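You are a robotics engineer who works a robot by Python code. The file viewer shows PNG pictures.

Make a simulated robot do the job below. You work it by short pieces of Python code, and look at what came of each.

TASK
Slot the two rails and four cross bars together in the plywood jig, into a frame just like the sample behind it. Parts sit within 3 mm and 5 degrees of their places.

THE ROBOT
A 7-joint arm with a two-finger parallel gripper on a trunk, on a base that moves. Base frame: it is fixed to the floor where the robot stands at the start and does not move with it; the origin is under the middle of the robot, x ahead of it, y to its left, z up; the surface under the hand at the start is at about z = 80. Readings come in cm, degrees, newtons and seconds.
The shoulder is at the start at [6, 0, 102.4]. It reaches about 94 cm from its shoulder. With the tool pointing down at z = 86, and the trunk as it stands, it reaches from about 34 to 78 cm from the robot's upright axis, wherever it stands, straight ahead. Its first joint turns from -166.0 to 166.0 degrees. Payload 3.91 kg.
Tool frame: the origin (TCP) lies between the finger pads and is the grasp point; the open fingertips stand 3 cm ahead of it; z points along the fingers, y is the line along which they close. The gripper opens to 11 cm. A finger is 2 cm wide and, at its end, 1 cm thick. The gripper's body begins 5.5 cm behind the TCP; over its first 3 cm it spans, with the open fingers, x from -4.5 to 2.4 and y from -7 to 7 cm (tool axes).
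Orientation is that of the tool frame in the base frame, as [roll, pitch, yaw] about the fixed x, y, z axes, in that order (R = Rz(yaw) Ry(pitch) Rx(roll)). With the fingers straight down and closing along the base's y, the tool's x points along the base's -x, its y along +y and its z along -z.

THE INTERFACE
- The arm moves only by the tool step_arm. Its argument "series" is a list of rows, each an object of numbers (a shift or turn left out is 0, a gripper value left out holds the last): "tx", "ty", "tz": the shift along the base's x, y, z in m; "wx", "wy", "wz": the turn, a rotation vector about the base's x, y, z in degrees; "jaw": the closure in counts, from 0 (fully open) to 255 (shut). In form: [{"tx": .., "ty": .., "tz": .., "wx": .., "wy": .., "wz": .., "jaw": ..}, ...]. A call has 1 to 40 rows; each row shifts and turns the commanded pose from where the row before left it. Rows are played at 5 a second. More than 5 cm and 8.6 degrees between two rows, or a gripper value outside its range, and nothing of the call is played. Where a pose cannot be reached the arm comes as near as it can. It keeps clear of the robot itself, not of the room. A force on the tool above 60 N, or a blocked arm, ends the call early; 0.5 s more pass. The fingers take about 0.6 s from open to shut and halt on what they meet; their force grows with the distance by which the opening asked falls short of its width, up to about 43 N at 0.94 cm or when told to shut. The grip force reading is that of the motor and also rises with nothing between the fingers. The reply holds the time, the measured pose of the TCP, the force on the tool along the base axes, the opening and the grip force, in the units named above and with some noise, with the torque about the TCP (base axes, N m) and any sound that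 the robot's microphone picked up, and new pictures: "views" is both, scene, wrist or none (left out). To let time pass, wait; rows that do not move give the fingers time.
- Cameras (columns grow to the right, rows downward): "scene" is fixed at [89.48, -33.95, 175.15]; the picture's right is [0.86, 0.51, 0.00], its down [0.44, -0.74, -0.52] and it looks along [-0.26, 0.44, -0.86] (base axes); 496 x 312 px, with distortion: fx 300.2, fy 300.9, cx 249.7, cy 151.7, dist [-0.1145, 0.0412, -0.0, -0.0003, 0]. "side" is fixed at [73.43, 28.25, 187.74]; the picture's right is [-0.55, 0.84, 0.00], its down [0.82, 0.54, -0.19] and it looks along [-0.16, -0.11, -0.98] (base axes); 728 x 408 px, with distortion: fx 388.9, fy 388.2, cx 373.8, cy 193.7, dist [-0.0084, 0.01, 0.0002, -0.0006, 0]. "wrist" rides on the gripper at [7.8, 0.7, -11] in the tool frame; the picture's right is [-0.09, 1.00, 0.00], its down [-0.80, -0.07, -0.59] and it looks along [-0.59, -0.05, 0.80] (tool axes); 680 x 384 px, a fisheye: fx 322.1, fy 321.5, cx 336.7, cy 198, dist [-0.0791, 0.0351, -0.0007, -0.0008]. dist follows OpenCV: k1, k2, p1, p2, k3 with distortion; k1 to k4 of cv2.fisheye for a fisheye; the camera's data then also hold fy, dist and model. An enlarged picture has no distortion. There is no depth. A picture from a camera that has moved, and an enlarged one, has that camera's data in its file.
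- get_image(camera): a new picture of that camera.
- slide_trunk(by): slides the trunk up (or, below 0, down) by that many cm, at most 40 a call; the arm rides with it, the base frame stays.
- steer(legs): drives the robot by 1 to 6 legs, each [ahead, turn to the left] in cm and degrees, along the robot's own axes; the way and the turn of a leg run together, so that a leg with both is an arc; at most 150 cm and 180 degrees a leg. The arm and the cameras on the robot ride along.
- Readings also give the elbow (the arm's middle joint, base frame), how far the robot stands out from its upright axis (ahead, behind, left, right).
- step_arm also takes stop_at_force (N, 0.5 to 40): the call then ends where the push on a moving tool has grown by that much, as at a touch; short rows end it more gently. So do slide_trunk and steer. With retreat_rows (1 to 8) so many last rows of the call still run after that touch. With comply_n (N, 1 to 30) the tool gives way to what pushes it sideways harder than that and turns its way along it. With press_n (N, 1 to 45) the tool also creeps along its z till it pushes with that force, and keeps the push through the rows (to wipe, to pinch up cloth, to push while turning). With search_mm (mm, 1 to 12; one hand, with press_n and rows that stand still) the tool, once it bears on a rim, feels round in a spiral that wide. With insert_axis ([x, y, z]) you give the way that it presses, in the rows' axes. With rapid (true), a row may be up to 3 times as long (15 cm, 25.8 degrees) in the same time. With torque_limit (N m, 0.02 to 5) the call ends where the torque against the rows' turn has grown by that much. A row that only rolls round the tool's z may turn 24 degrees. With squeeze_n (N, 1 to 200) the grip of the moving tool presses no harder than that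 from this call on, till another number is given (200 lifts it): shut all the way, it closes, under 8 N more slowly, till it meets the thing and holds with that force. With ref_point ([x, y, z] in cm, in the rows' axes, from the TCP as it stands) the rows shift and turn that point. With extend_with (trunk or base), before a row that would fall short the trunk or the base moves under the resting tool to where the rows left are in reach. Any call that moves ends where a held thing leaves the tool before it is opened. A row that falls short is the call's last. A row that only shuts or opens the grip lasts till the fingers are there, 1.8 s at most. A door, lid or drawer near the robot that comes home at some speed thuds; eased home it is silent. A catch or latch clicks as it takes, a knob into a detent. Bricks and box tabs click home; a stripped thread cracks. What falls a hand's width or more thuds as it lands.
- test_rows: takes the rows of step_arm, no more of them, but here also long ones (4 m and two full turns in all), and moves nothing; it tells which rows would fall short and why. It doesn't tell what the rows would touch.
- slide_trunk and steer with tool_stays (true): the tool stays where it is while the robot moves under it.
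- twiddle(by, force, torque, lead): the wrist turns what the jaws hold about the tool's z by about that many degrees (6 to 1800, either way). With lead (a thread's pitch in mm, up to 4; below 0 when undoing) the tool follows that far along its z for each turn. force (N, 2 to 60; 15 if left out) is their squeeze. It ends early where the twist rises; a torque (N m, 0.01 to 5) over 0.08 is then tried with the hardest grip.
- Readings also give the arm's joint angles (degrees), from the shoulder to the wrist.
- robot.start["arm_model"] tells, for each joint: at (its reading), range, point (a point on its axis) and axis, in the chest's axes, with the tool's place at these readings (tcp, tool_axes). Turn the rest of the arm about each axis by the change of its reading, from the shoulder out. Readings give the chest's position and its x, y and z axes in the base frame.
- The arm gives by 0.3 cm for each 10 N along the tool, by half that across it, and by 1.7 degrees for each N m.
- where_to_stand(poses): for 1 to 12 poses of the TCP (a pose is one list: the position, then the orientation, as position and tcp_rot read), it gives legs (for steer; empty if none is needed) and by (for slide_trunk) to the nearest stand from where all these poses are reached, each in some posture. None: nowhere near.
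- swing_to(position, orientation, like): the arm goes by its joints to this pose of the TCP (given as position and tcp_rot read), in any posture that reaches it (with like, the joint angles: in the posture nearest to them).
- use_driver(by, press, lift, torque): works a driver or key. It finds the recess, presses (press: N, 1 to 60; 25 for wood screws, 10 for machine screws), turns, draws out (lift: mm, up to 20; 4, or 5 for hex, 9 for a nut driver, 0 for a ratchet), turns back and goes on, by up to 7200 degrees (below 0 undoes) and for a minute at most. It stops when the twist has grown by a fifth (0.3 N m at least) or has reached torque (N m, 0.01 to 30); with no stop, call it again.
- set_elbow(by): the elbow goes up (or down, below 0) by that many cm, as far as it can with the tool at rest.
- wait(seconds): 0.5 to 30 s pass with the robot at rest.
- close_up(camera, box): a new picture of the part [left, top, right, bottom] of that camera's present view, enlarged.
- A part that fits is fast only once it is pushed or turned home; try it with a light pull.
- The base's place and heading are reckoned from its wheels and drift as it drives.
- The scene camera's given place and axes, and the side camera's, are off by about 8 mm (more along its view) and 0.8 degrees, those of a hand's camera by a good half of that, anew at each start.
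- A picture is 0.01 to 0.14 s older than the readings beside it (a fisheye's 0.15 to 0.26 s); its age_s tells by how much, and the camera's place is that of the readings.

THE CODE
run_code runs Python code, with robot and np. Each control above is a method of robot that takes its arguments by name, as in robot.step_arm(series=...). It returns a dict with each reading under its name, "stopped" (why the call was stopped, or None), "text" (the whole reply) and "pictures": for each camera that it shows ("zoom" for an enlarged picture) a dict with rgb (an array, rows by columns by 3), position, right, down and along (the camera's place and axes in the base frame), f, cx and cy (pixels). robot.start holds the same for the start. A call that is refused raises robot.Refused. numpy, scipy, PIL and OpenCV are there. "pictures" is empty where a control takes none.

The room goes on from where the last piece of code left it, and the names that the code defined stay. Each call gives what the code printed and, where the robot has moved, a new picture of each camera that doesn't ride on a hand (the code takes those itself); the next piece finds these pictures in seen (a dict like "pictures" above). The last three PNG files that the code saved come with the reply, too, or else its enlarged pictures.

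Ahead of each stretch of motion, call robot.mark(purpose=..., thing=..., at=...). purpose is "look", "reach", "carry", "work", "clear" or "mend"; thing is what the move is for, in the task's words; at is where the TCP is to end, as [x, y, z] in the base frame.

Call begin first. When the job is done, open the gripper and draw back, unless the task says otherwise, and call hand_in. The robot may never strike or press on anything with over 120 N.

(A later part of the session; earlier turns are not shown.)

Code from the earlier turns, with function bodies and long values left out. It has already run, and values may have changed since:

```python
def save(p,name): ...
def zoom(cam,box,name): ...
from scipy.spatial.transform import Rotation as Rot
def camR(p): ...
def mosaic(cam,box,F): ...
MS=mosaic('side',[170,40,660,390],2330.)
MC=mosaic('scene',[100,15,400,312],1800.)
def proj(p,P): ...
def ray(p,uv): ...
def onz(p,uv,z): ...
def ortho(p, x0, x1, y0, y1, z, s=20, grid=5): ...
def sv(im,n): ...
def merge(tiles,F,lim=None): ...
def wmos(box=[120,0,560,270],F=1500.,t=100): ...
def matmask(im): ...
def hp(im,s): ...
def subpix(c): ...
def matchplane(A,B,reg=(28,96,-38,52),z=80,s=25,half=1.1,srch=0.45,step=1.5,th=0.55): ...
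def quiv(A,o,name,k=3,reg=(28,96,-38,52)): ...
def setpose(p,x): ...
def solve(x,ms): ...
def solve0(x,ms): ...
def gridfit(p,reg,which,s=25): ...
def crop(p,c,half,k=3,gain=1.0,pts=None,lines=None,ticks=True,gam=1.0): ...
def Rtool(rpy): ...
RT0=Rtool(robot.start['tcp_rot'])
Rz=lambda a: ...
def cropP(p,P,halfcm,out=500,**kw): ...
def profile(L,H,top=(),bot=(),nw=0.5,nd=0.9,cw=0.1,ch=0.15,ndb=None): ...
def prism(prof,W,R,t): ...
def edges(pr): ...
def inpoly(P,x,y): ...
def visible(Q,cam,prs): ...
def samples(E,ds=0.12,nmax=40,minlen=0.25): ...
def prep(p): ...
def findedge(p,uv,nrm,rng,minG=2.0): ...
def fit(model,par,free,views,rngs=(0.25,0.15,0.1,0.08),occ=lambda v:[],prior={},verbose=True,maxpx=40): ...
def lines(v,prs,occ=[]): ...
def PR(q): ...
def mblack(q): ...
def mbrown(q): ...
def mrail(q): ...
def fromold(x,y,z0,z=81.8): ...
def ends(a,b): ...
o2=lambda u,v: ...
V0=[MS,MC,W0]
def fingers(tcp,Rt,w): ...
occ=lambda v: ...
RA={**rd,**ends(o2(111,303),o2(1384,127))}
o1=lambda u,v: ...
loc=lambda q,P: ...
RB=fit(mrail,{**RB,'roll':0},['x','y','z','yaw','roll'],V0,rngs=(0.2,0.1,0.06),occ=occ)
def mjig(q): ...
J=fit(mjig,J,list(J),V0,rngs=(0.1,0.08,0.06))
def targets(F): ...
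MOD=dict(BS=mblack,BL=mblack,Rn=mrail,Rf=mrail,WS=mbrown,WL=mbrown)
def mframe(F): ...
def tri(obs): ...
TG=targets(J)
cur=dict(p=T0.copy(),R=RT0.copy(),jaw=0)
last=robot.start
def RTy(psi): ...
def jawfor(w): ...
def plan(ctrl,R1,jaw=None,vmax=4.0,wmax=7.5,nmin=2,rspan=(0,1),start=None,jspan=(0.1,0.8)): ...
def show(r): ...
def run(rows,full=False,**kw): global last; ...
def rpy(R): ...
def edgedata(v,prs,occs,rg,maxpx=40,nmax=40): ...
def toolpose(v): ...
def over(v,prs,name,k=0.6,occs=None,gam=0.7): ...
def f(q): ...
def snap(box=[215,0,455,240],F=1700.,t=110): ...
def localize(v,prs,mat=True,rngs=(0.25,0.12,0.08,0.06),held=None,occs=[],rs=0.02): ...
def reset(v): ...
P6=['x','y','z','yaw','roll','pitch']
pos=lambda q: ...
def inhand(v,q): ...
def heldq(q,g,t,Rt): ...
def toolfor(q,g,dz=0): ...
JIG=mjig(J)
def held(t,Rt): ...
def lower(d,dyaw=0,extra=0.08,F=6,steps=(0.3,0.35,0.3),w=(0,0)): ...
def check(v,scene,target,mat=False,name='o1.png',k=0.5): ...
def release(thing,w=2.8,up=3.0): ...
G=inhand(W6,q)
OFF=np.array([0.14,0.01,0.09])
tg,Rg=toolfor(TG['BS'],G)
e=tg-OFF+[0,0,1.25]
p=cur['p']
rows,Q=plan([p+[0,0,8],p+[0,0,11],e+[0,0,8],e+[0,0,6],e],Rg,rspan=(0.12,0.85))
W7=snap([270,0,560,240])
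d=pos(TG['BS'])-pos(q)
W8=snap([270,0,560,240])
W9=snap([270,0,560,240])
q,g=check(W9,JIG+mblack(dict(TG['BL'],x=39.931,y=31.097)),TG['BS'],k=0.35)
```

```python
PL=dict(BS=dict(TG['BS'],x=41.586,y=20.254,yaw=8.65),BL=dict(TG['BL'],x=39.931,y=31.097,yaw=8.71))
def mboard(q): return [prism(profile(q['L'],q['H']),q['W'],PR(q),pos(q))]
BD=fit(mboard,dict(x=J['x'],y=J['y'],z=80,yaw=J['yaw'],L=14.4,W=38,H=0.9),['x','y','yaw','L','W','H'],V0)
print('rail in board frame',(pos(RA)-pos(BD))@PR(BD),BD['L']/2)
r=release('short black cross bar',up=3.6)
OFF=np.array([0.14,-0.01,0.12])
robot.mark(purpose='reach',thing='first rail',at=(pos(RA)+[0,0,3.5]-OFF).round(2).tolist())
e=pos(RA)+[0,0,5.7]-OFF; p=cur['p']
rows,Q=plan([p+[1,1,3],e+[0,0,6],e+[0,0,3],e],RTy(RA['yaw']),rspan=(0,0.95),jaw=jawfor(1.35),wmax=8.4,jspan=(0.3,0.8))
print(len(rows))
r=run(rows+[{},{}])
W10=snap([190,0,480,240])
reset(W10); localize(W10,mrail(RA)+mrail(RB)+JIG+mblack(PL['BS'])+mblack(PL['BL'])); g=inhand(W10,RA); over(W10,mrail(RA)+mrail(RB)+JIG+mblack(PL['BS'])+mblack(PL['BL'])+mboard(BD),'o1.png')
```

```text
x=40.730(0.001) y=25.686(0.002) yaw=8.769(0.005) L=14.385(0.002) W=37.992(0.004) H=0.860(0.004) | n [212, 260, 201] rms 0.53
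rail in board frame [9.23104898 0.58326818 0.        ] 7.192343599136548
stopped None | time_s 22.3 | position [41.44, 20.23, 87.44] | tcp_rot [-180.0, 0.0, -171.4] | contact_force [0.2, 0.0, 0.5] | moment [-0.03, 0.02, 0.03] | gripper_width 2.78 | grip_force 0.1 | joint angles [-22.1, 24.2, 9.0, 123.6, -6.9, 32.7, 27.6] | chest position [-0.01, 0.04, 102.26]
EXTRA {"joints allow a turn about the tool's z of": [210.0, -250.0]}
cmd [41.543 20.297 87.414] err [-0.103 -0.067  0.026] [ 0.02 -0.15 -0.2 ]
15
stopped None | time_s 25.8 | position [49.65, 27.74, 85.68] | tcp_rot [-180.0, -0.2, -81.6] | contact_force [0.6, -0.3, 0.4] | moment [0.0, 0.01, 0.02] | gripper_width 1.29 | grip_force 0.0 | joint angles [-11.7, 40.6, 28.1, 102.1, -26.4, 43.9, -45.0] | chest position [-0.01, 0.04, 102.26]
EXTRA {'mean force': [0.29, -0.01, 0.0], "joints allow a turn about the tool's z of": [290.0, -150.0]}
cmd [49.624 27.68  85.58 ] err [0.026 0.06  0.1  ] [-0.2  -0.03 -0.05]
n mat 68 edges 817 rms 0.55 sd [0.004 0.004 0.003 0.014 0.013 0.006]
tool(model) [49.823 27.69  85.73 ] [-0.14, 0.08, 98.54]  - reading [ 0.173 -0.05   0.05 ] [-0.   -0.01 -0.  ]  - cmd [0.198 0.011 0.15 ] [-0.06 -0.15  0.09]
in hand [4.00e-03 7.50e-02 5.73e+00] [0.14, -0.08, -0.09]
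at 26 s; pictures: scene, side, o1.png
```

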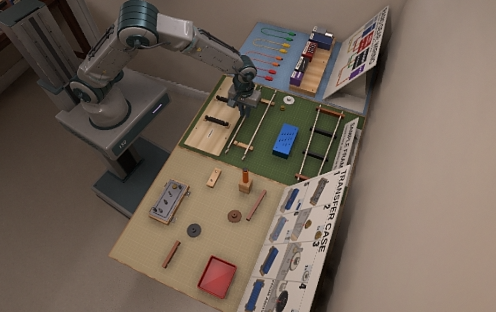

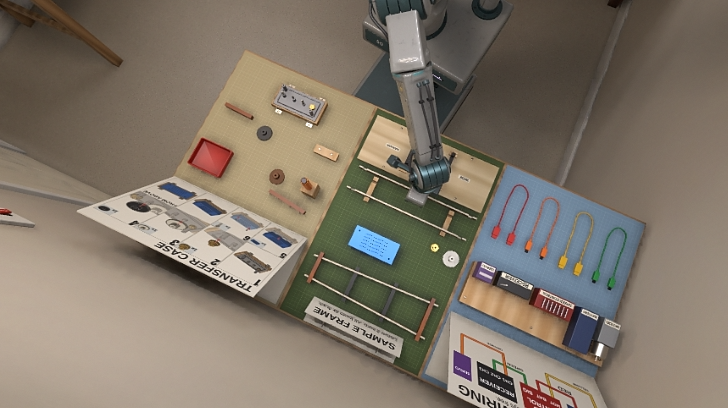

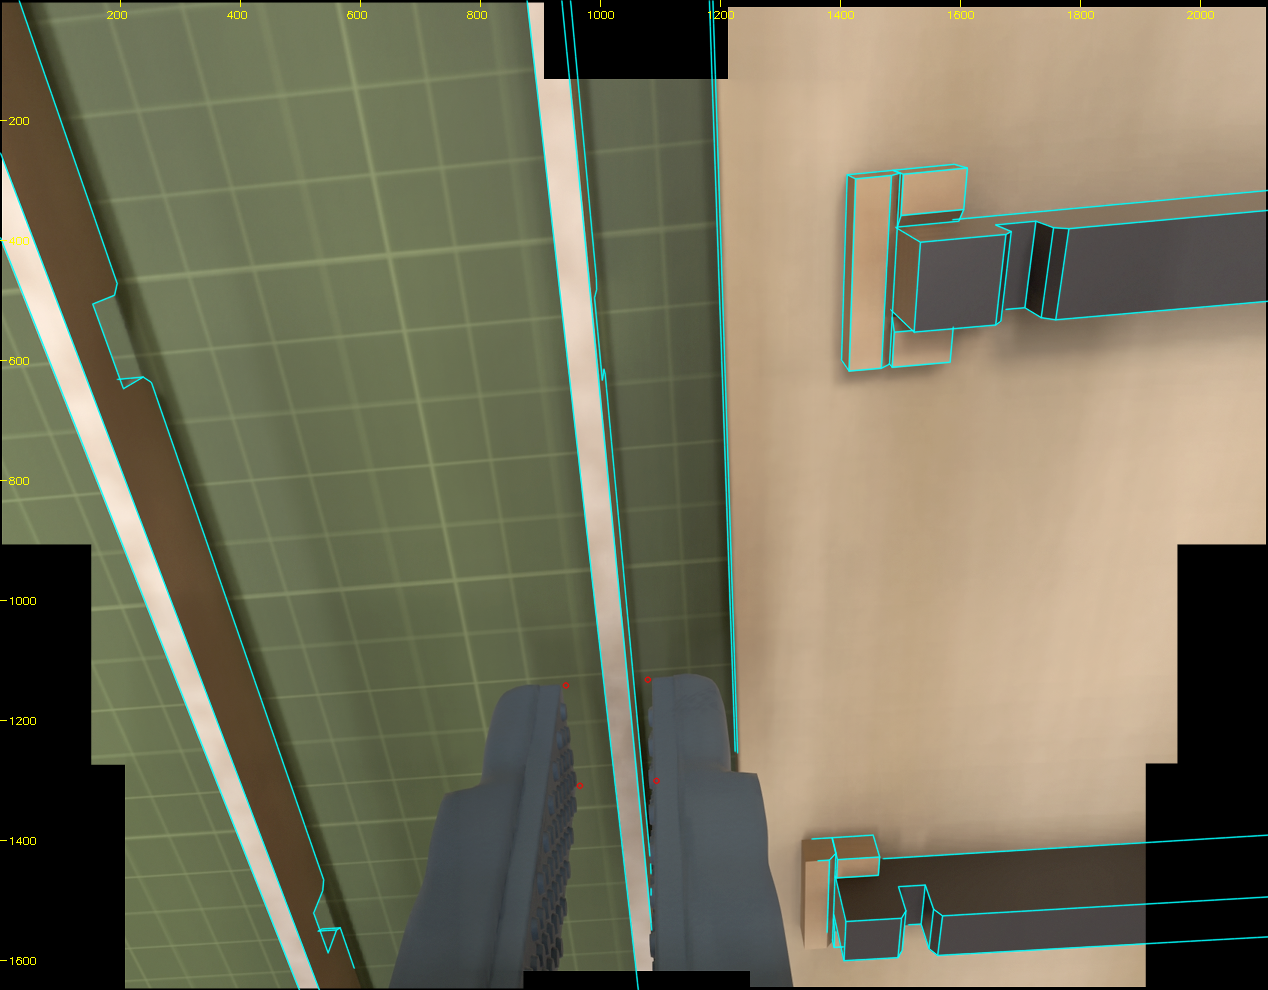

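```python
d=pos(RA)+[0,0,3.4]-W10['t']
r=run([dict(tx=float(d[0]/100*0.8),ty=float(d[1]/100*0.8),wz=-0.08,tz=float(d[2]*0.25/100)),dict(tz=float(d[2]*0.35/100)),dict(tz=float(d[2]*0.27/100)),dict(tz=float(d[2]*0.13/100))])
assert np.linalg.norm(r['contact_force'])<2.5
r=run([dict(jaw=255)])
W11=snap([190,0,480,240])
BARS=lambda:mblack(PL['BS'])+mblack(PL['BL'])
reset(W11); localize(W11,mrail(RB)+JIG+BARS(),occs=mrail(RA))
SS=mosaic('side',[335,135,490,245],2330.); SS.update(position=MS['position'],R=MS['R'])
def fixedview(cam,box):
    M=MS if cam=='side' else MC; v=mosaic(cam,box,M['f']); v.update(position=M['position'],R=M['R']); return v
SS['ok']=lambda Q:np.hypot(Q[:,0]-46,Q[:,1]-27)>13
q=fit(mrail,dict(RA,roll=0,pitch=0),P6,[W11,SS],occ=occ,rngs=(0.12,0.06,0.04),prior=dict(z=(80,0.01),roll=(0,0.3),pitch=(0,0.1)))
G=inhand(W11,q); MODEL,PART=mrail,RA
over(W11,mrail(q)+mrail(RB)+JIG+BARS(),'o1.png',k=0.4)
sv(cropP(SS,pos(RA),(20,12),out=1300,lines=lines(SS,mrail(q))),'o2.png')
```

```text
stopped None | time_s 26.9 | position [49.49, 27.68, 83.26] | tcp_rot [179.9, -0.2, -81.6] | contact_force [0.2, -0.7, 0.3] | moment [0.01, 0.01, -0.01] | gripper_width 1.29 | grip_force 0.1 | joint angles [-12.7, 42.8, 26.7, 102.7, -27.7, 41.2, -43.9] | chest position [0.0, 0.05, 102.26]
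EXTRA {"joints allow a turn about the tool's z of": [290.0, -150.0]}
cmd [49.578 27.663 83.25 ] err [-0.088  0.017  0.01 ] [-0.21  0.07  0.03]
stopped None | time_s 27.5 | position [49.5, 27.7, 83.24] | tcp_rot [179.9, -0.2, -81.6] | contact_force [0.2, -0.6, 0.3] | moment [-0.05, 0.03, -0.01] | gripper_width 0.28 | grip_force 30.7 | joint angles [-12.7, 42.8, 26.7, 102.6, -27.8, 41.2, -43.9] | chest position [0.0, 0.05, 102.26]
EXTRA {'mean force': [-0.04, 0.07, -0.01], "joints allow a turn about the tool's z of": [290.0, -150.0]}
cmd [49.578 27.663 83.25 ] err [-0.078  0.037 -0.01 ] [-0.21  0.07  0.03]
n mat 70 edges 497 rms 0.55 sd [0.005 0.004 0.003 0.015 0.016 0.008]
tool(model) [49.716 27.659 83.364] [-0.03, 0.11, 98.52]  - reading [ 0.216 -0.041  0.124] [ 0.   -0.04 -0.04]  - cmd [ 0.138 -0.005  0.114] [-0.1  -0.05  0.16]
x=49.737(0.003) y=27.668(0.004) z=80.015(0.008) yaw=98.484(0.017) roll=-0.078(0.116) pitch=0.098(0.072) | n [63, 213] rms 0.45
in hand [-0.012 -0.021  3.349] [-0.04, -0.01, -0.04]
at 28 s; pictures: scene, side, o1.png, o2.png
```

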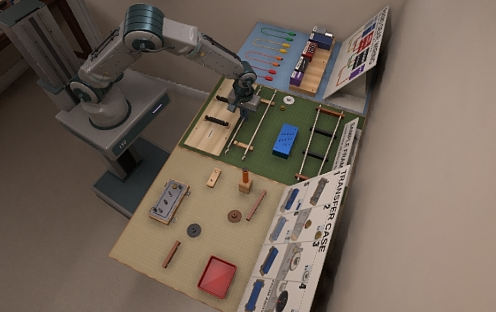

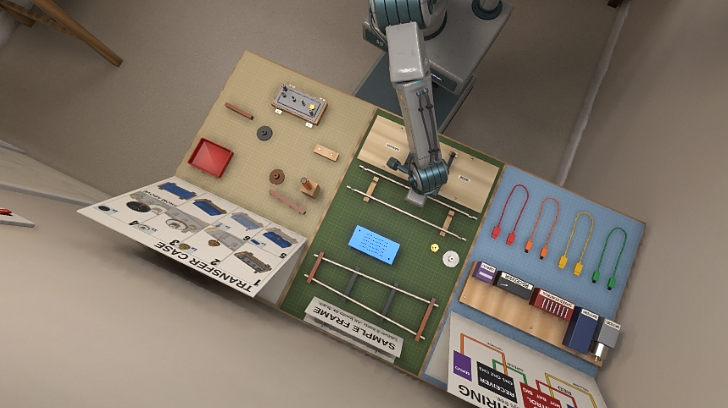

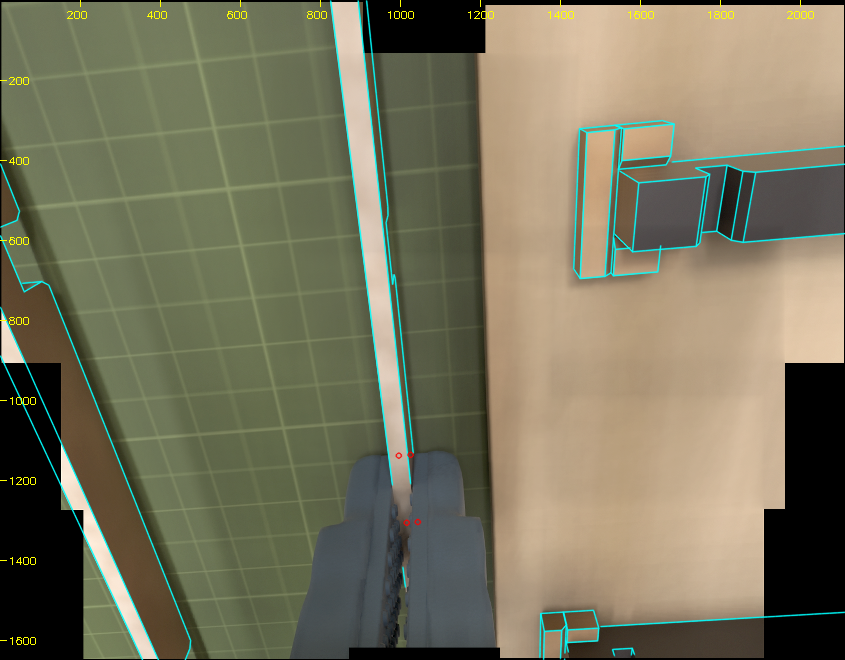

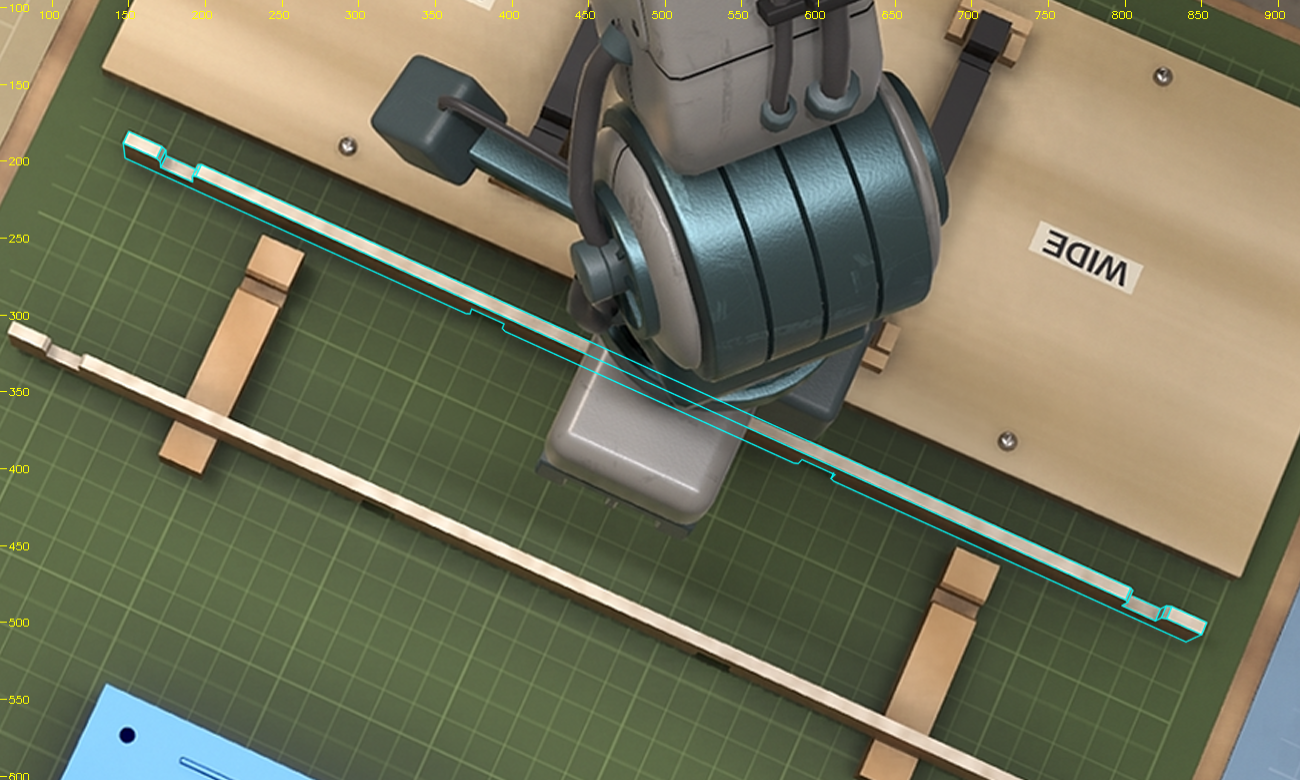

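```python
def railtarget(sg,base):
    a=loc(PL['BS'],[sg*3.45,0,0]); b=loc(PL['BL'],[sg*3.95,0,0]); e=ends(a,b); return dict(base,x=e['x'],y=e['y'],yaw=e['yaw'])
TN=railtarget(-1,TG['Rn']); print(pos(TN),TN['yaw'],pos(TG['Rn']),TG['Rn']['yaw'])
G['R']=RT0.T@Rot.from_euler('y',-0.06,degrees=True).as_matrix()
OFF=np.array([0.14,0.0,0.12])
tg,Rg=toolfor(TN,G)
robot.mark(purpose='carry',thing='first rail',at=(tg-OFF).round(2).tolist())
e=tg-OFF+[0,0,2.1]; p=cur['p']
rows,Q=plan([p+[0,0,6],p+[0,0,8],e+[0,0,4],e+[0,0,3],e],Rz(-0.1)@Rg,rspan=(0.2,0.85),vmax=3.0)
print(Q.round(1))
r=run(rows+[{},{}])
W12=snap([160,0,440,240])
SS=fixedview('side',[345,110,500,220]); SC=fixedview('scene',[180,70,275,165])
sv(cropP(SS,pos(TN),(20,12),out=1300,lines=lines(SS,mrail(dict(TN,z=83)))),'o2.png')
sv(cropP(SC,pos(TN),(15,15),out=900,lines=lines(SC,mrail(dict(TN,z=83)))),'o3.png')
reset(W12); localize(W12,JIG+BARS(),mat=False,held=held)
q=heldq(PART,G,*toolpose(W12)); over(W12,mrail(q)+JIG+BARS(),'o1.png',k=0.5)
```

```text
[37.10089774 25.11698236 80.9       ] 101.28918196464873 [37.07503942 25.12209921 80.9       ] 101.3675006732304
[[49.6 27.7 83.3]
 [49.6 27.7 84. ]
 [49.4 27.6 86.1]
 [48.2 27.4 88.5]
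 [45.8 26.9 89.6]
 [43.1 26.4 89.9]
 [40.4 25.8 89.7]
 [37.9 25.3 88.8]
 [37.  25.1 87. ]
 [36.9 25.1 86.2]]
stopped None | time_s 29.8 | position [36.9, 25.07, 86.12] | tcp_rot [179.9, -0.3, -79.0] | contact_force [0.5, -0.4, -1.5] | moment [-0.01, -0.03, 0.01] | gripper_width 0.28 | grip_force 26.3 | joint angles [-13.6, 27.6, 30.1, 125.9, -25.8, 32.7, -38.1] | chest position [0.0, 0.05, 102.26]
EXTRA {'mean force': [0.26, -0.18, -0.99], "joints allow a turn about the tool's z of": [290.0, -170.0]}
cmd [36.942 25.105 86.229] err [-0.042 -0.035 -0.109] [-0.25  0.05 -0.19]
n mat 0 edges 757 rms 0.42 sd [0.005 0.004 0.004 0.013 0.018 0.008]
tool(model) [36.999 25.096 86.389] [0.08, 0.29, 101.02]  - reading [0.099 0.026 0.269] [ 0.03  0.01 -0.04]  - cmd [ 0.057 -0.009  0.16 ] [-0.24  0.04 -0.17]
at 30 s; pictures: scene, side, o2.png, o3.png, o1.png
```

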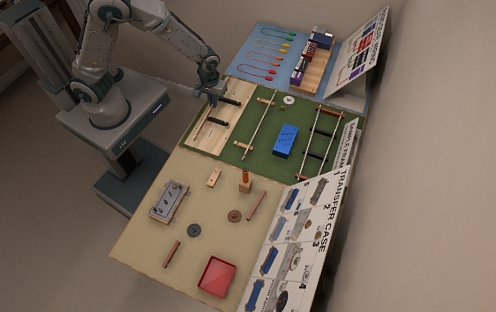

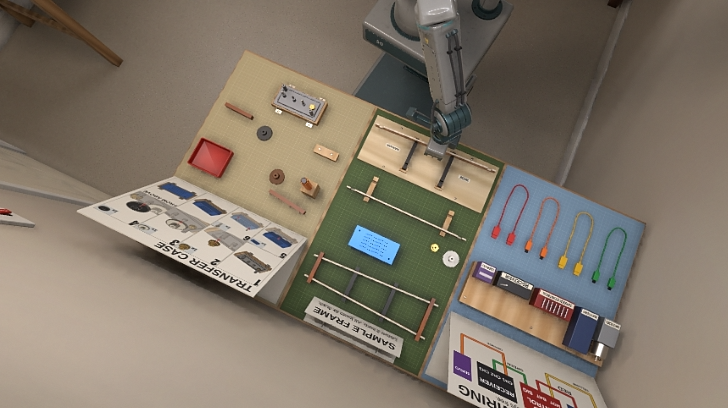

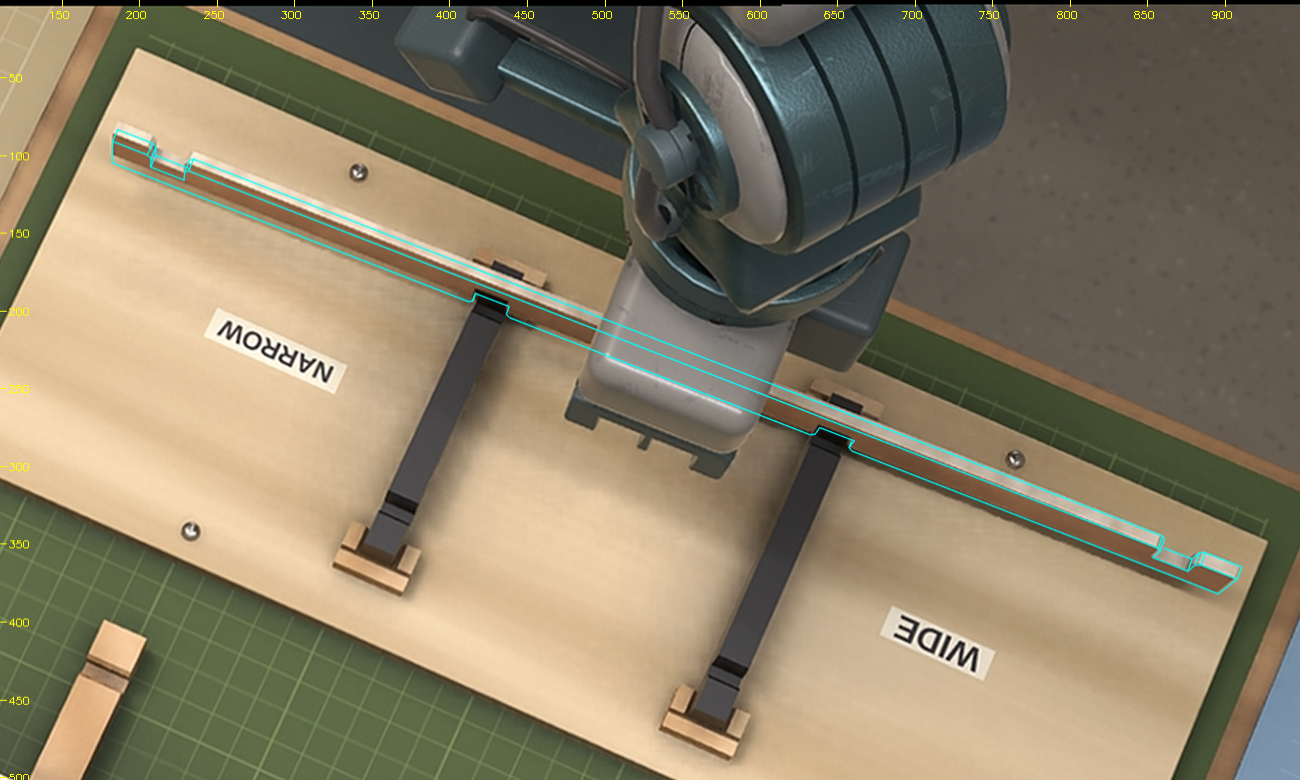

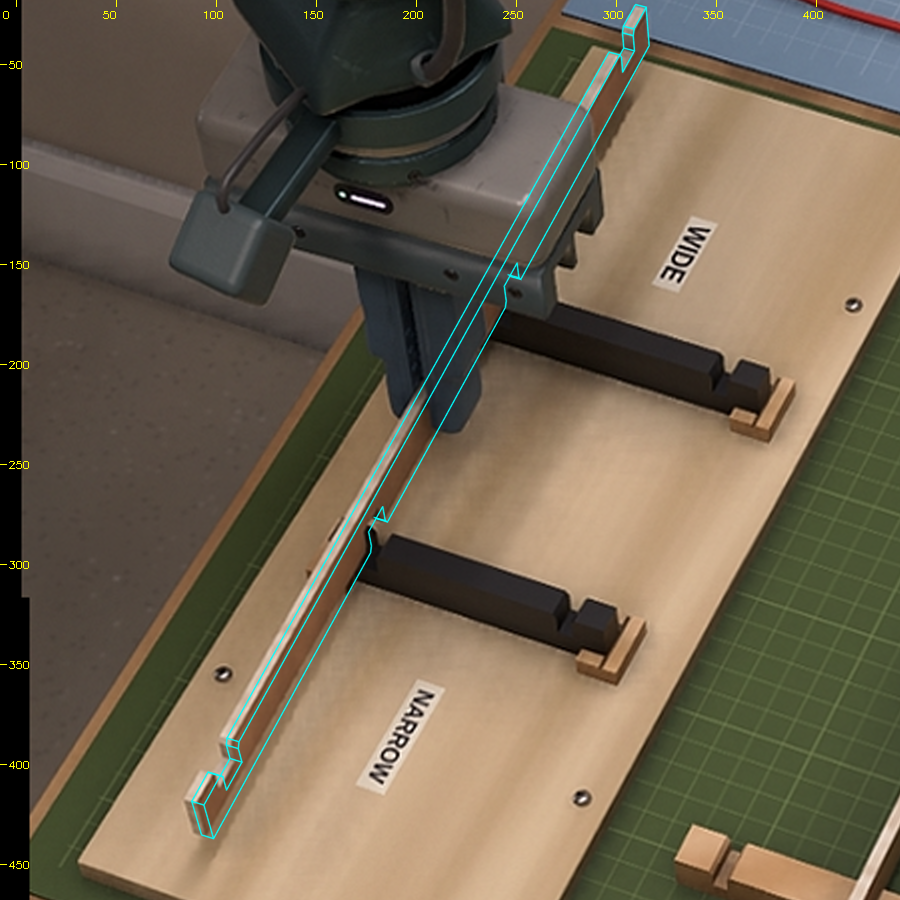

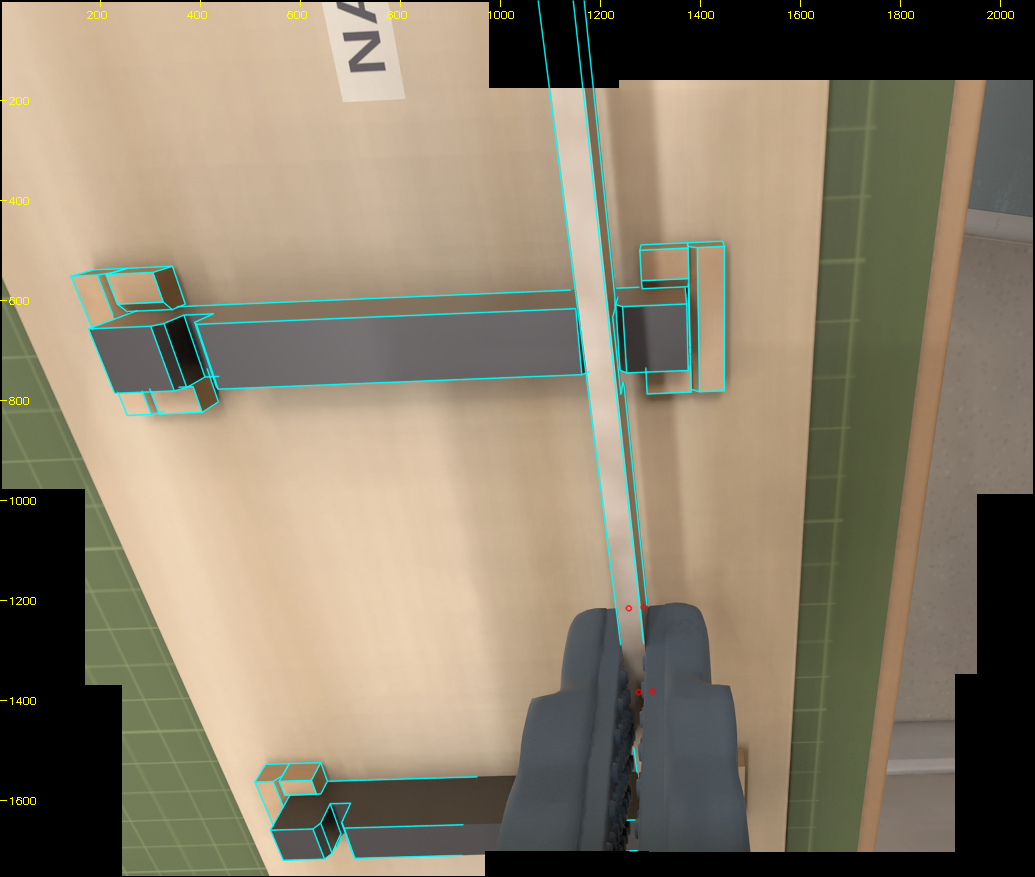

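```python
def handocc(t,Rt,w):
    return fingers(t,Rt,w+0.1)+[prism(np.array([[-5,-30],[5,-30],[5,-10],[-5,-10]]),11,Rt,t),prism(np.array([[0,-15],[11,-15],[11,-9.5],[0,-9.5]]),5,Rt,t+Rt@[0,1,0])]
def fitheld(v,fixed,scene,target):
    t,Rt=toolpose(v); q=heldq(PART,G,t,Rt); print('pred',pos(q).round(3),round(q['yaw'],3),round(q['pitch'],3))
    for f_ in fixed: f_['occ']=handocc(t,Rt,v['w'])
    q=fit(MODEL,q,P6,[v]+fixed,occ=lambda v:v['occ']+scene,rngs=(0.1,0.06,0.04),prior=dict(z=(q['z'],0.03),roll=(q['roll'],0.3),pitch=(q['pitch'],0.3)))
    g=inhand(v,q); d=pos(target)-pos(q); dy=(target['yaw']-q['yaw']+90)%180-90; print('to go',d.round(3),round(dy,3))
    return q,d,dy
q,d,dy=fitheld(W12,[SS,SC],JIG+BARS(),TN)
sv(cropP(SS,pos(TN),(20,12),out=1000,lines=lines(SS,mrail(q),SS['occ'])),'o2.png')
```

```text
pred [37.016 25.094 83.04 ] 101.019 0.231
x=37.014(0.002) y=25.018(0.002) z=83.039(0.006) yaw=100.974(0.012) roll=-0.001(0.081) pitch=0.197(0.034) | n [65, 307, 223] rms 0.43
in hand [ 0.062 -0.005  3.35 ] [-0.08, -0.09, -0.05]
to go [ 0.086  0.099 -2.139] 0.315
at 30 s; pictures: o2.png
```

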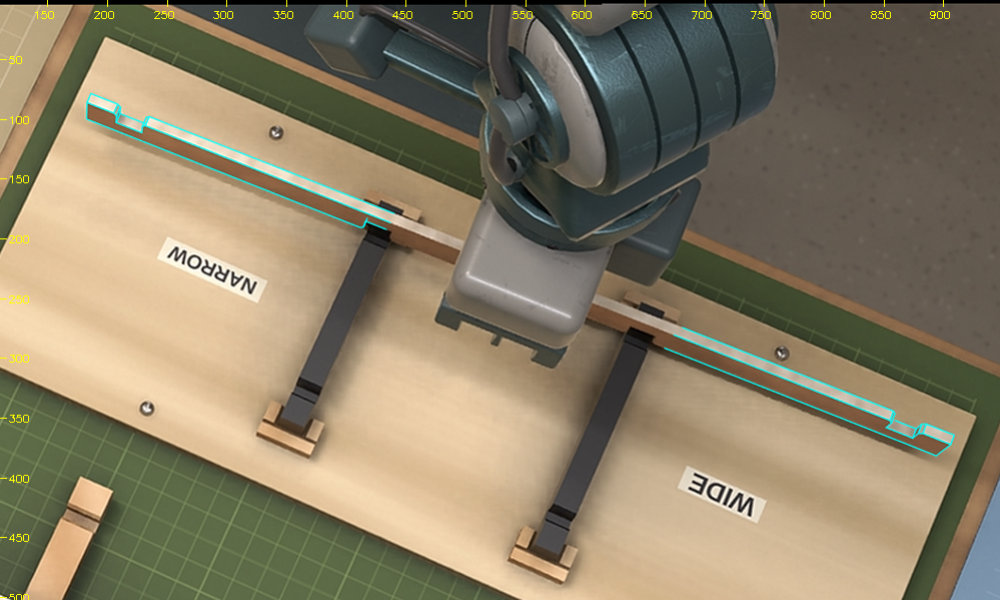

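```python
_=fit(mjig,J,['x','y','yaw'],[SS],occ=lambda v:v['occ']+BARS()+mrail(q),rngs=(0.1,0.06))
_=fit(mjig,J,['x','y','yaw'],[SC],occ=lambda v:v['occ']+BARS()+mrail(q),rngs=(0.1,0.06))
w=Rot.from_matrix(PR(TN)@PR(q).T).as_rotvec(degrees=True); print(w)
r=run([dict(tx=float(d[0]*0.8/100),ty=float(d[1]*0.8/100),wx=float(w[0]*.7),wy=float(w[1]*.7),wz=float(w[2]),tz=-0.002),dict(tz=-0.003),dict(tz=-0.003),dict(tz=-0.002),{},{}],stop_at_force=4)
W13=snap([160,0,440,240])
SS=fixedview('side',[345,110,500,220]); SC=fixedview('scene',[180,70,275,165])
reset(W13); localize(W13,JIG+BARS(),mat=False,held=held)
q,d,dy=fitheld(W13,[SS,SC],JIG+BARS(),TN)
over(W13,mrail(q)+JIG+BARS(),'o1.png',k=0.4)
```

```text
x=40.740(0.002) y=25.686(0.003) yaw=8.816(0.020) | n [367] rms 0.59
x=40.749(0.003) y=25.697(0.005) yaw=8.618(0.029) | n [353] rms 0.66
[0.19262971 0.039171   0.3150268 ]
stopped None | time_s 31.2 | position [36.92, 25.07, 85.34] | tcp_rot [179.6, 0.2, -78.5] | contact_force [-0.2, 0.2, 0.2] | moment [-0.03, -0.02, 0.02] | gripper_width 0.28 | grip_force 26.3 | joint angles [-13.9, 29.0, 29.4, 125.8, -26.7, 31.3, -38.1] | chest position [0.0, 0.05, 102.26]
EXTRA {'mean force': [0.16, -0.19, -0.28], "joints allow a turn about the tool's z of": [290.0, -170.0]}
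cmd [37.012 25.184 85.229] err [-0.092 -0.114  0.111] [ 0.04  0.42 -0.  ]
n mat 0 edges 708 rms 0.45 sd [0.005 0.004 0.004 0.014 0.018 0.008]
tool(model) [37.152 25.078 85.356] [0.32, -0.15, 101.5]  - reading [0.232 0.008 0.016] [ 0.04 -0.01 -0.01]  - cmd [ 0.14  -0.106  0.127] [ 0.01  0.33 -0.  ]
pred [37.15  25.099 82.007] 101.5 -0.21
x=37.132(0.003) y=25.100(0.003) z=82.047(0.006) yaw=101.461(0.013) roll=0.128(0.093) pitch=-0.280(0.034) | n [63, 305, 232] rms 0.43
in hand [-0.018 -0.004  3.309] [-0.19, -0.13, -0.04]
to go [-0.031  0.016 -1.147] -0.172
at 31 s; pictures: scene, side, o1.png
```

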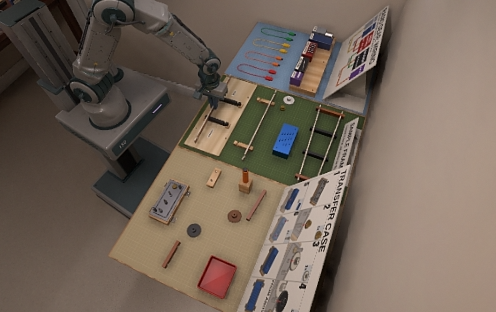

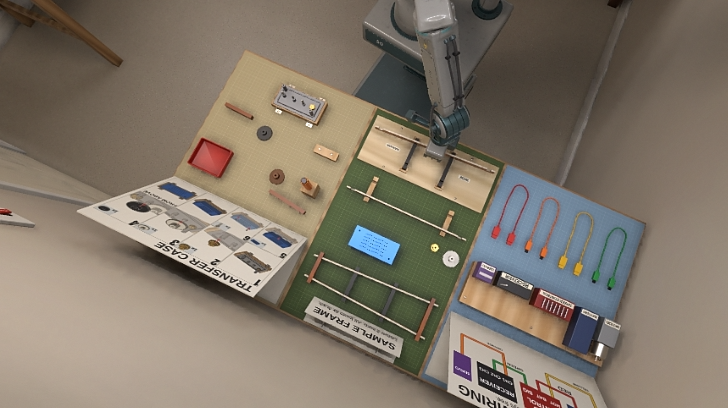

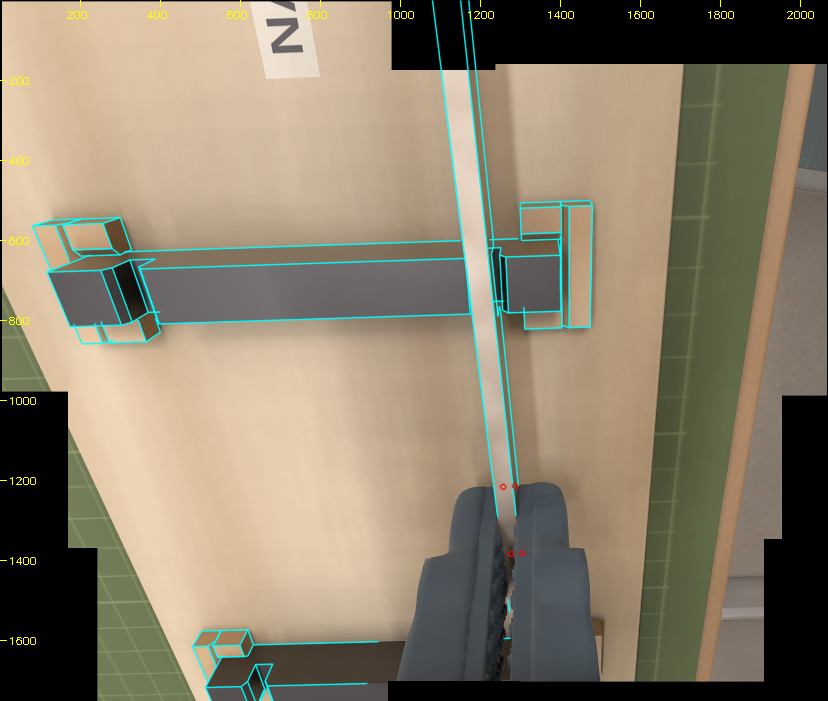

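```python
r=run([dict(tx=-0.0002,wz=-0.08,wx=-0.1,tz=-0.002),dict(tz=-0.0025),dict(tz=-0.0025),dict(tz=-0.0025),dict(tz=-0.002),dict(tz=-0.0015),{},{}],stop_at_force=10)
W14=snap([160,0,440,240])
SS=fixedview('side',[345,110,500,220]); SC=fixedview('scene',[180,70,275,165])
reset(W14); localize(W14,JIG,mat=False,held=held,occs=BARS())
q,d,dy=fitheld(W14,[SS,SC],JIG+BARS(),TN)
over(W14,mrail(q)+JIG+BARS(),'o1.png',k=0.4)
```

```text
stopped None | time_s 33.0 | position [37.07, 25.06, 84.11] | tcp_rot [179.7, 0.1, -78.5] | contact_force [-0.6, -0.4, 3.1] | moment [-0.06, -0.01, 0.0] | gripper_width 0.28 | grip_force 26.6 | joint angles [-15.3, 30.5, 27.8, 125.9, -28.2, 29.9, -36.7] | chest position [-0.03, 0.03, 102.26]
EXTRA {'mean force': [-0.27, -0.81, 3.81], "joints allow a turn about the tool's z of": [290.0, -170.0]}
cmd [36.992 25.184 83.929] err [ 0.078 -0.124  0.181] [0.06 0.3  0.08]
n mat 0 edges 320 rms 0.52 sd [0.005 0.004 0.005 0.016 0.02  0.01 ]
tool(model) [37.18  25.078 84.216] [0.25, 0.03, 101.47]  - reading [0.11  0.018 0.106] [ 0.02  0.01 -0.09]  - cmd [ 0.188 -0.105  0.287] [-0.05  0.22  0.05]
pred [37.183 25.09  80.867] 101.472 -0.034
x=37.169(0.003) y=25.079(0.003) z=80.907(0.007) yaw=101.363(0.013) roll=0.156(0.089) pitch=-0.059(0.034) | n [55, 302, 215] rms 0.41
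in hand [-0.004 -0.004  3.309] [-0.09, -0.09, -0.11]
to go [-0.068  0.038 -0.007] -0.074
at 33 s; pictures: scene, side, o1.png
```

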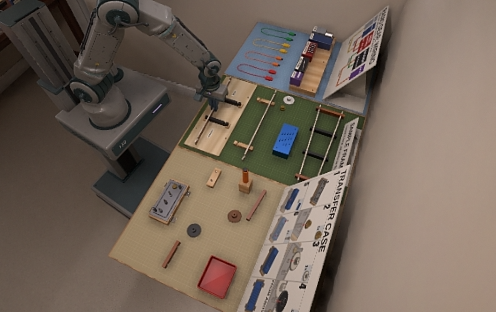

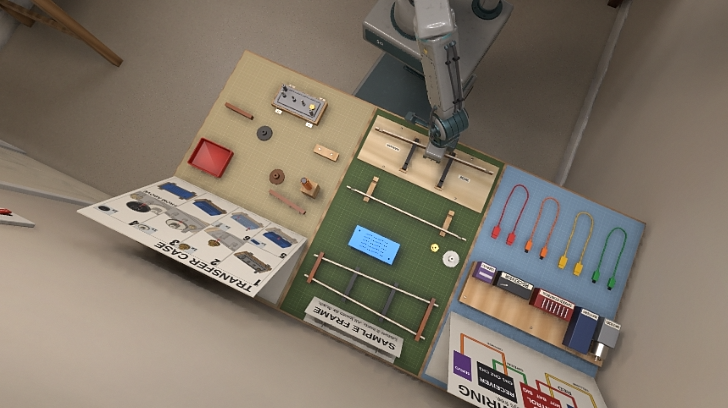

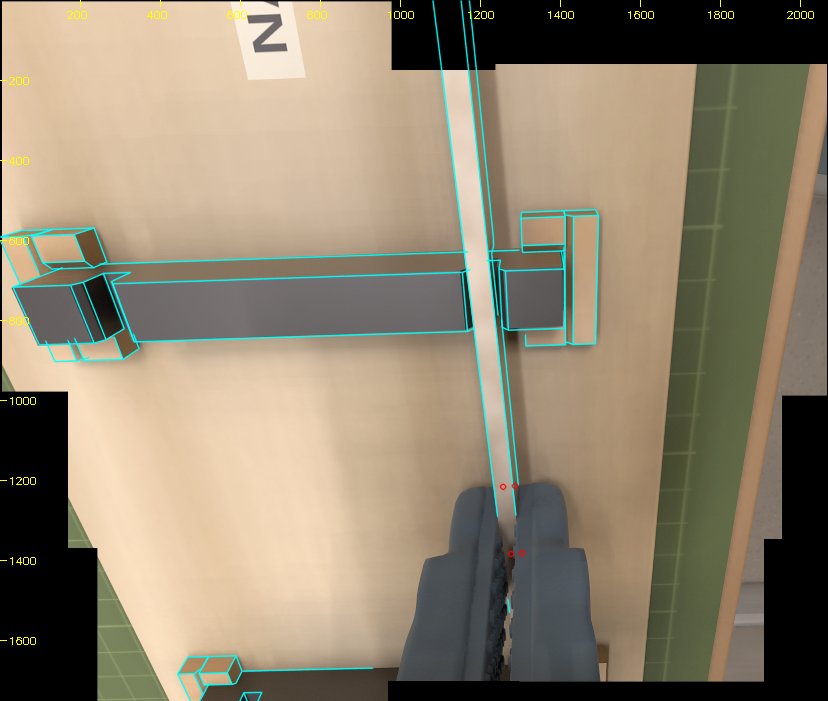

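```python
PL['Rn']=dict(q,z=80.9,roll=0,pitch=0)
r=release('first rail',w=2.0,up=3.3)
OFF=np.array([0.18,-0.01,0.13])
e=pos(RB)+[0,0,3.3]-OFF; p=cur['p']
robot.mark(purpose='reach',thing='second rail',at=e.round(2).tolist())
rows,Q=plan([p+[2,0,4],e+[-3,0,8],e+[0,0,8],e+[0,0,5],e],RTy(RB['yaw']-0.1),rspan=(0,0.75),vmax=3.5)
r=run(rows+[{}])
W15=snap([215,0,480,240])
reset(W15); localize(W15,mrail(RB)); g=inhand(W15,RB); over(W15,mrail(RB),'o1.png',k=0.35)
```

```text
stopped None | time_s 34.8 | position [36.93, 25.04, 87.23] | tcp_rot [179.7, 0.1, -78.5] | contact_force [-0.9, -0.9, 0.3] | moment [0.0, 0.01, 0.0] | gripper_width 1.99 | grip_force 0.0 | joint angles [-12.3, 26.7, 31.3, 125.3, -24.5, 34.1, -39.9] | chest position [-0.02, 0.03, 102.26]
EXTRA {"joints allow a turn about the tool's z of": [290.0, -170.0]}
cmd [36.992 25.184 87.229] err [-0.062 -0.144  0.001] [0.06 0.3  0.08]
stopped None | time_s 37.4 | position [56.3, 28.22, 83.74] | tcp_rot [179.6, 0.0, -81.3] | contact_force [-0.7, 0.4, -0.5] | moment [-0.01, -0.04, 0.02] | gripper_width 1.99 | grip_force 0.0 | joint angles [-11.6, 49.2, 26.7, 88.0, -26.4, 49.4, -50.9] | chest position [0.0, 0.05, 102.26]
EXTRA {"joints allow a turn about the tool's z of": [280.0, -140.0]}
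cmd [56.369 28.142 83.77 ] err [-0.069  0.078 -0.03 ] [-0.06  0.4   0.04]
n mat 132 edges 107 rms 0.34 sd [0.005 0.005 0.004 0.018 0.016 0.01 ]
tool(model) [56.505 28.06  83.932] [0.31, -0.07, 98.65]  - reading [ 0.205 -0.16   0.192] [ 0.02 -0.01 -0.  ]  - cmd [ 0.136 -0.082  0.162] [ 0.02  0.32 -0.  ]
in hand [-0.06  -0.073  3.331] [-0.31, 0.07, 0.1]
at 37 s; pictures: scene, side, o1.png
```

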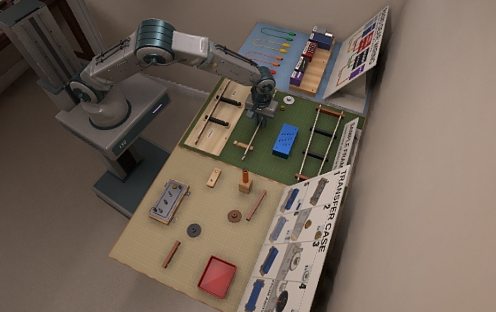

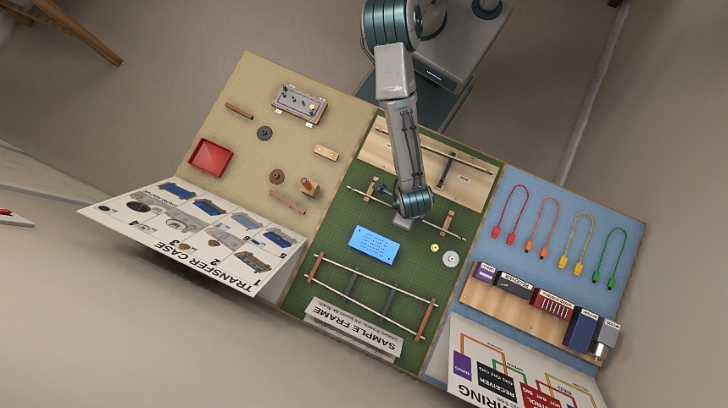

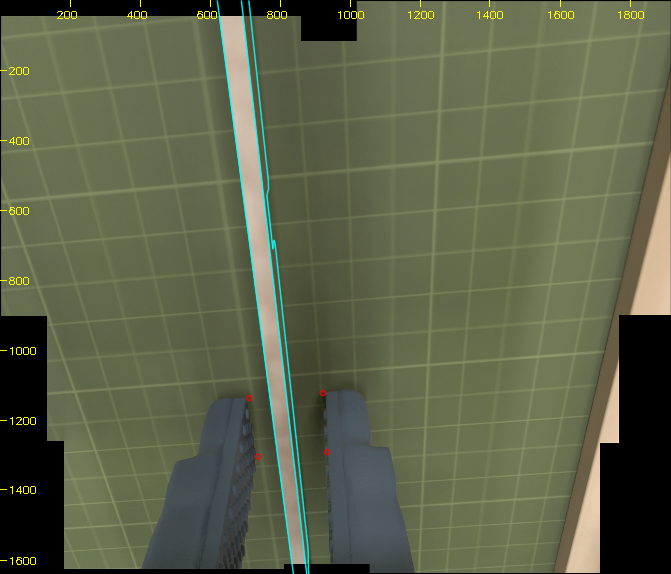

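```python
r=run([dict(tx=0.0006,ty=0.0002,wz=0.08,jaw=225),dict(jaw=255)])
W16=snap([215,0,480,240])
reset(W16); localize(W16,[])
SS=fixedview('side',[335,110,500,250]); SC=fixedview('scene',[180,70,290,170])
t,Rt=toolpose(W16)
def armocc():
    a=np.array(last['elbow']); b=np.array(last['position'])+[0,0,20.5]; d=b-a; L=np.linalg.norm(d); ex=d/L; ey=np.cross([0,0,1],ex); ey/=np.linalg.norm(ey)
    return prism(np.array([[-5,-5],[L+5,-5],[L+5,6],[-5,6]]),10,np.c_[ex,ey,np.cross(ex,ey)],a)
STEPS=np.concatenate([np.arange(0.02,1,0.04),np.arange(1,4,0.1),np.arange(4,22,0.25),np.arange(22,55,1.0)])
for v in(SS,SC): v['occ']=handocc(t,Rt,0.4)+[armocc()]
q=fit(mrail,dict(RB,roll=0,pitch=0),P6,[W16,SS,SC],occ=occ,rngs=(0.12,0.06,0.04),prior=dict(z=(80.6,0.01),roll=(0,0.3),pitch=(0,0.1)))
G=inhand(W16,q); MODEL,PART=mrail,RB
def refit(views,keys,free=['x','y','yaw']):
    for k in keys:
        others=sum([MOD[j](PL[j]) for j in PL if j!=k],[])+JIG
        print(k,end=' '); PL[k]=fit(MOD[k],{'roll':0,'pitch':0,**PL[k]},free,views,occ=lambda v:v['occ']+others,rngs=(0.1,0.06,0.05))
        print('   off (jig frame)',((pos(PL[k])-pos(TG[k]))@PR(J)).round(3),round(PL[k]['yaw']-TG[k]['yaw'],3))
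refit([SS,SC],['BS','BL','Rn'])
ALL=lambda:sum([MOD[j](PL[j]) for j in PL],[])
sv(cropP(SS,pos(J)+[5,0,0],(22,17),out=1200,lines=lines(SS,ALL()+mrail(q),SS['occ'])),'o2.png')
```

```text
stopped None | time_s 38.5 | position [56.41, 27.98, 83.74] | tcp_rot [179.6, 0.0, -81.3] | contact_force [-0.3, 0.2, 0.8] | moment [-0.01, 0.0, 0.01] | gripper_width 0.25 | grip_force 43.1 | joint angles [-11.6, 49.2, 26.7, 87.9, -26.4, 49.5, -50.9] | chest position [0.0, 0.04, 102.26]
EXTRA {"joints allow a turn about the tool's z of": [280.0, -140.0]}
cmd [56.429 28.162 83.77 ] err [-0.019 -0.182 -0.03 ] [-0.06  0.4  -0.04]
n mat 174 edges 0 rms 0.41 sd [0.005 0.005 0.004 0.017 0.016 0.01 ]
tool(model) [56.591 28.073 83.875] [0.27, -0.09, 98.66]  - reading [0.181 0.093 0.135] [ 0.02  0.05 -0.06]  - cmd [ 0.161 -0.088  0.105] [ 0.04  0.28 -0.08]
x=56.575(0.002) y=28.105(0.003) z=80.606(0.007) yaw=98.709(0.009) roll=0.172(0.091) pitch=-0.069(0.042) | n [65, 271, 213] rms 0.42
in hand [-0.029 -0.005  3.269] [-0.09, 0.02, 0.05]
BS x=41.615(0.004) y=20.254(0.003) yaw=8.923(0.068) | n [276] rms 0.50
   off (jig frame) [ 0.045 -0.003  0.   ] 0.158
BL x=39.953(0.003) y=31.107(0.002) yaw=8.733(0.050) | n [141, 238] rms 0.48
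   off (jig frame) [ 0.056 -0.024  0.   ] -0.032
Rn x=37.163(0.002) y=25.091(0.003) yaw=101.387(0.007) | n [211, 255] rms 0.42
   off (jig frame) [ 0.082 -0.045  0.   ] 0.02
at 39 s; pictures: scene, side, o2.png
```

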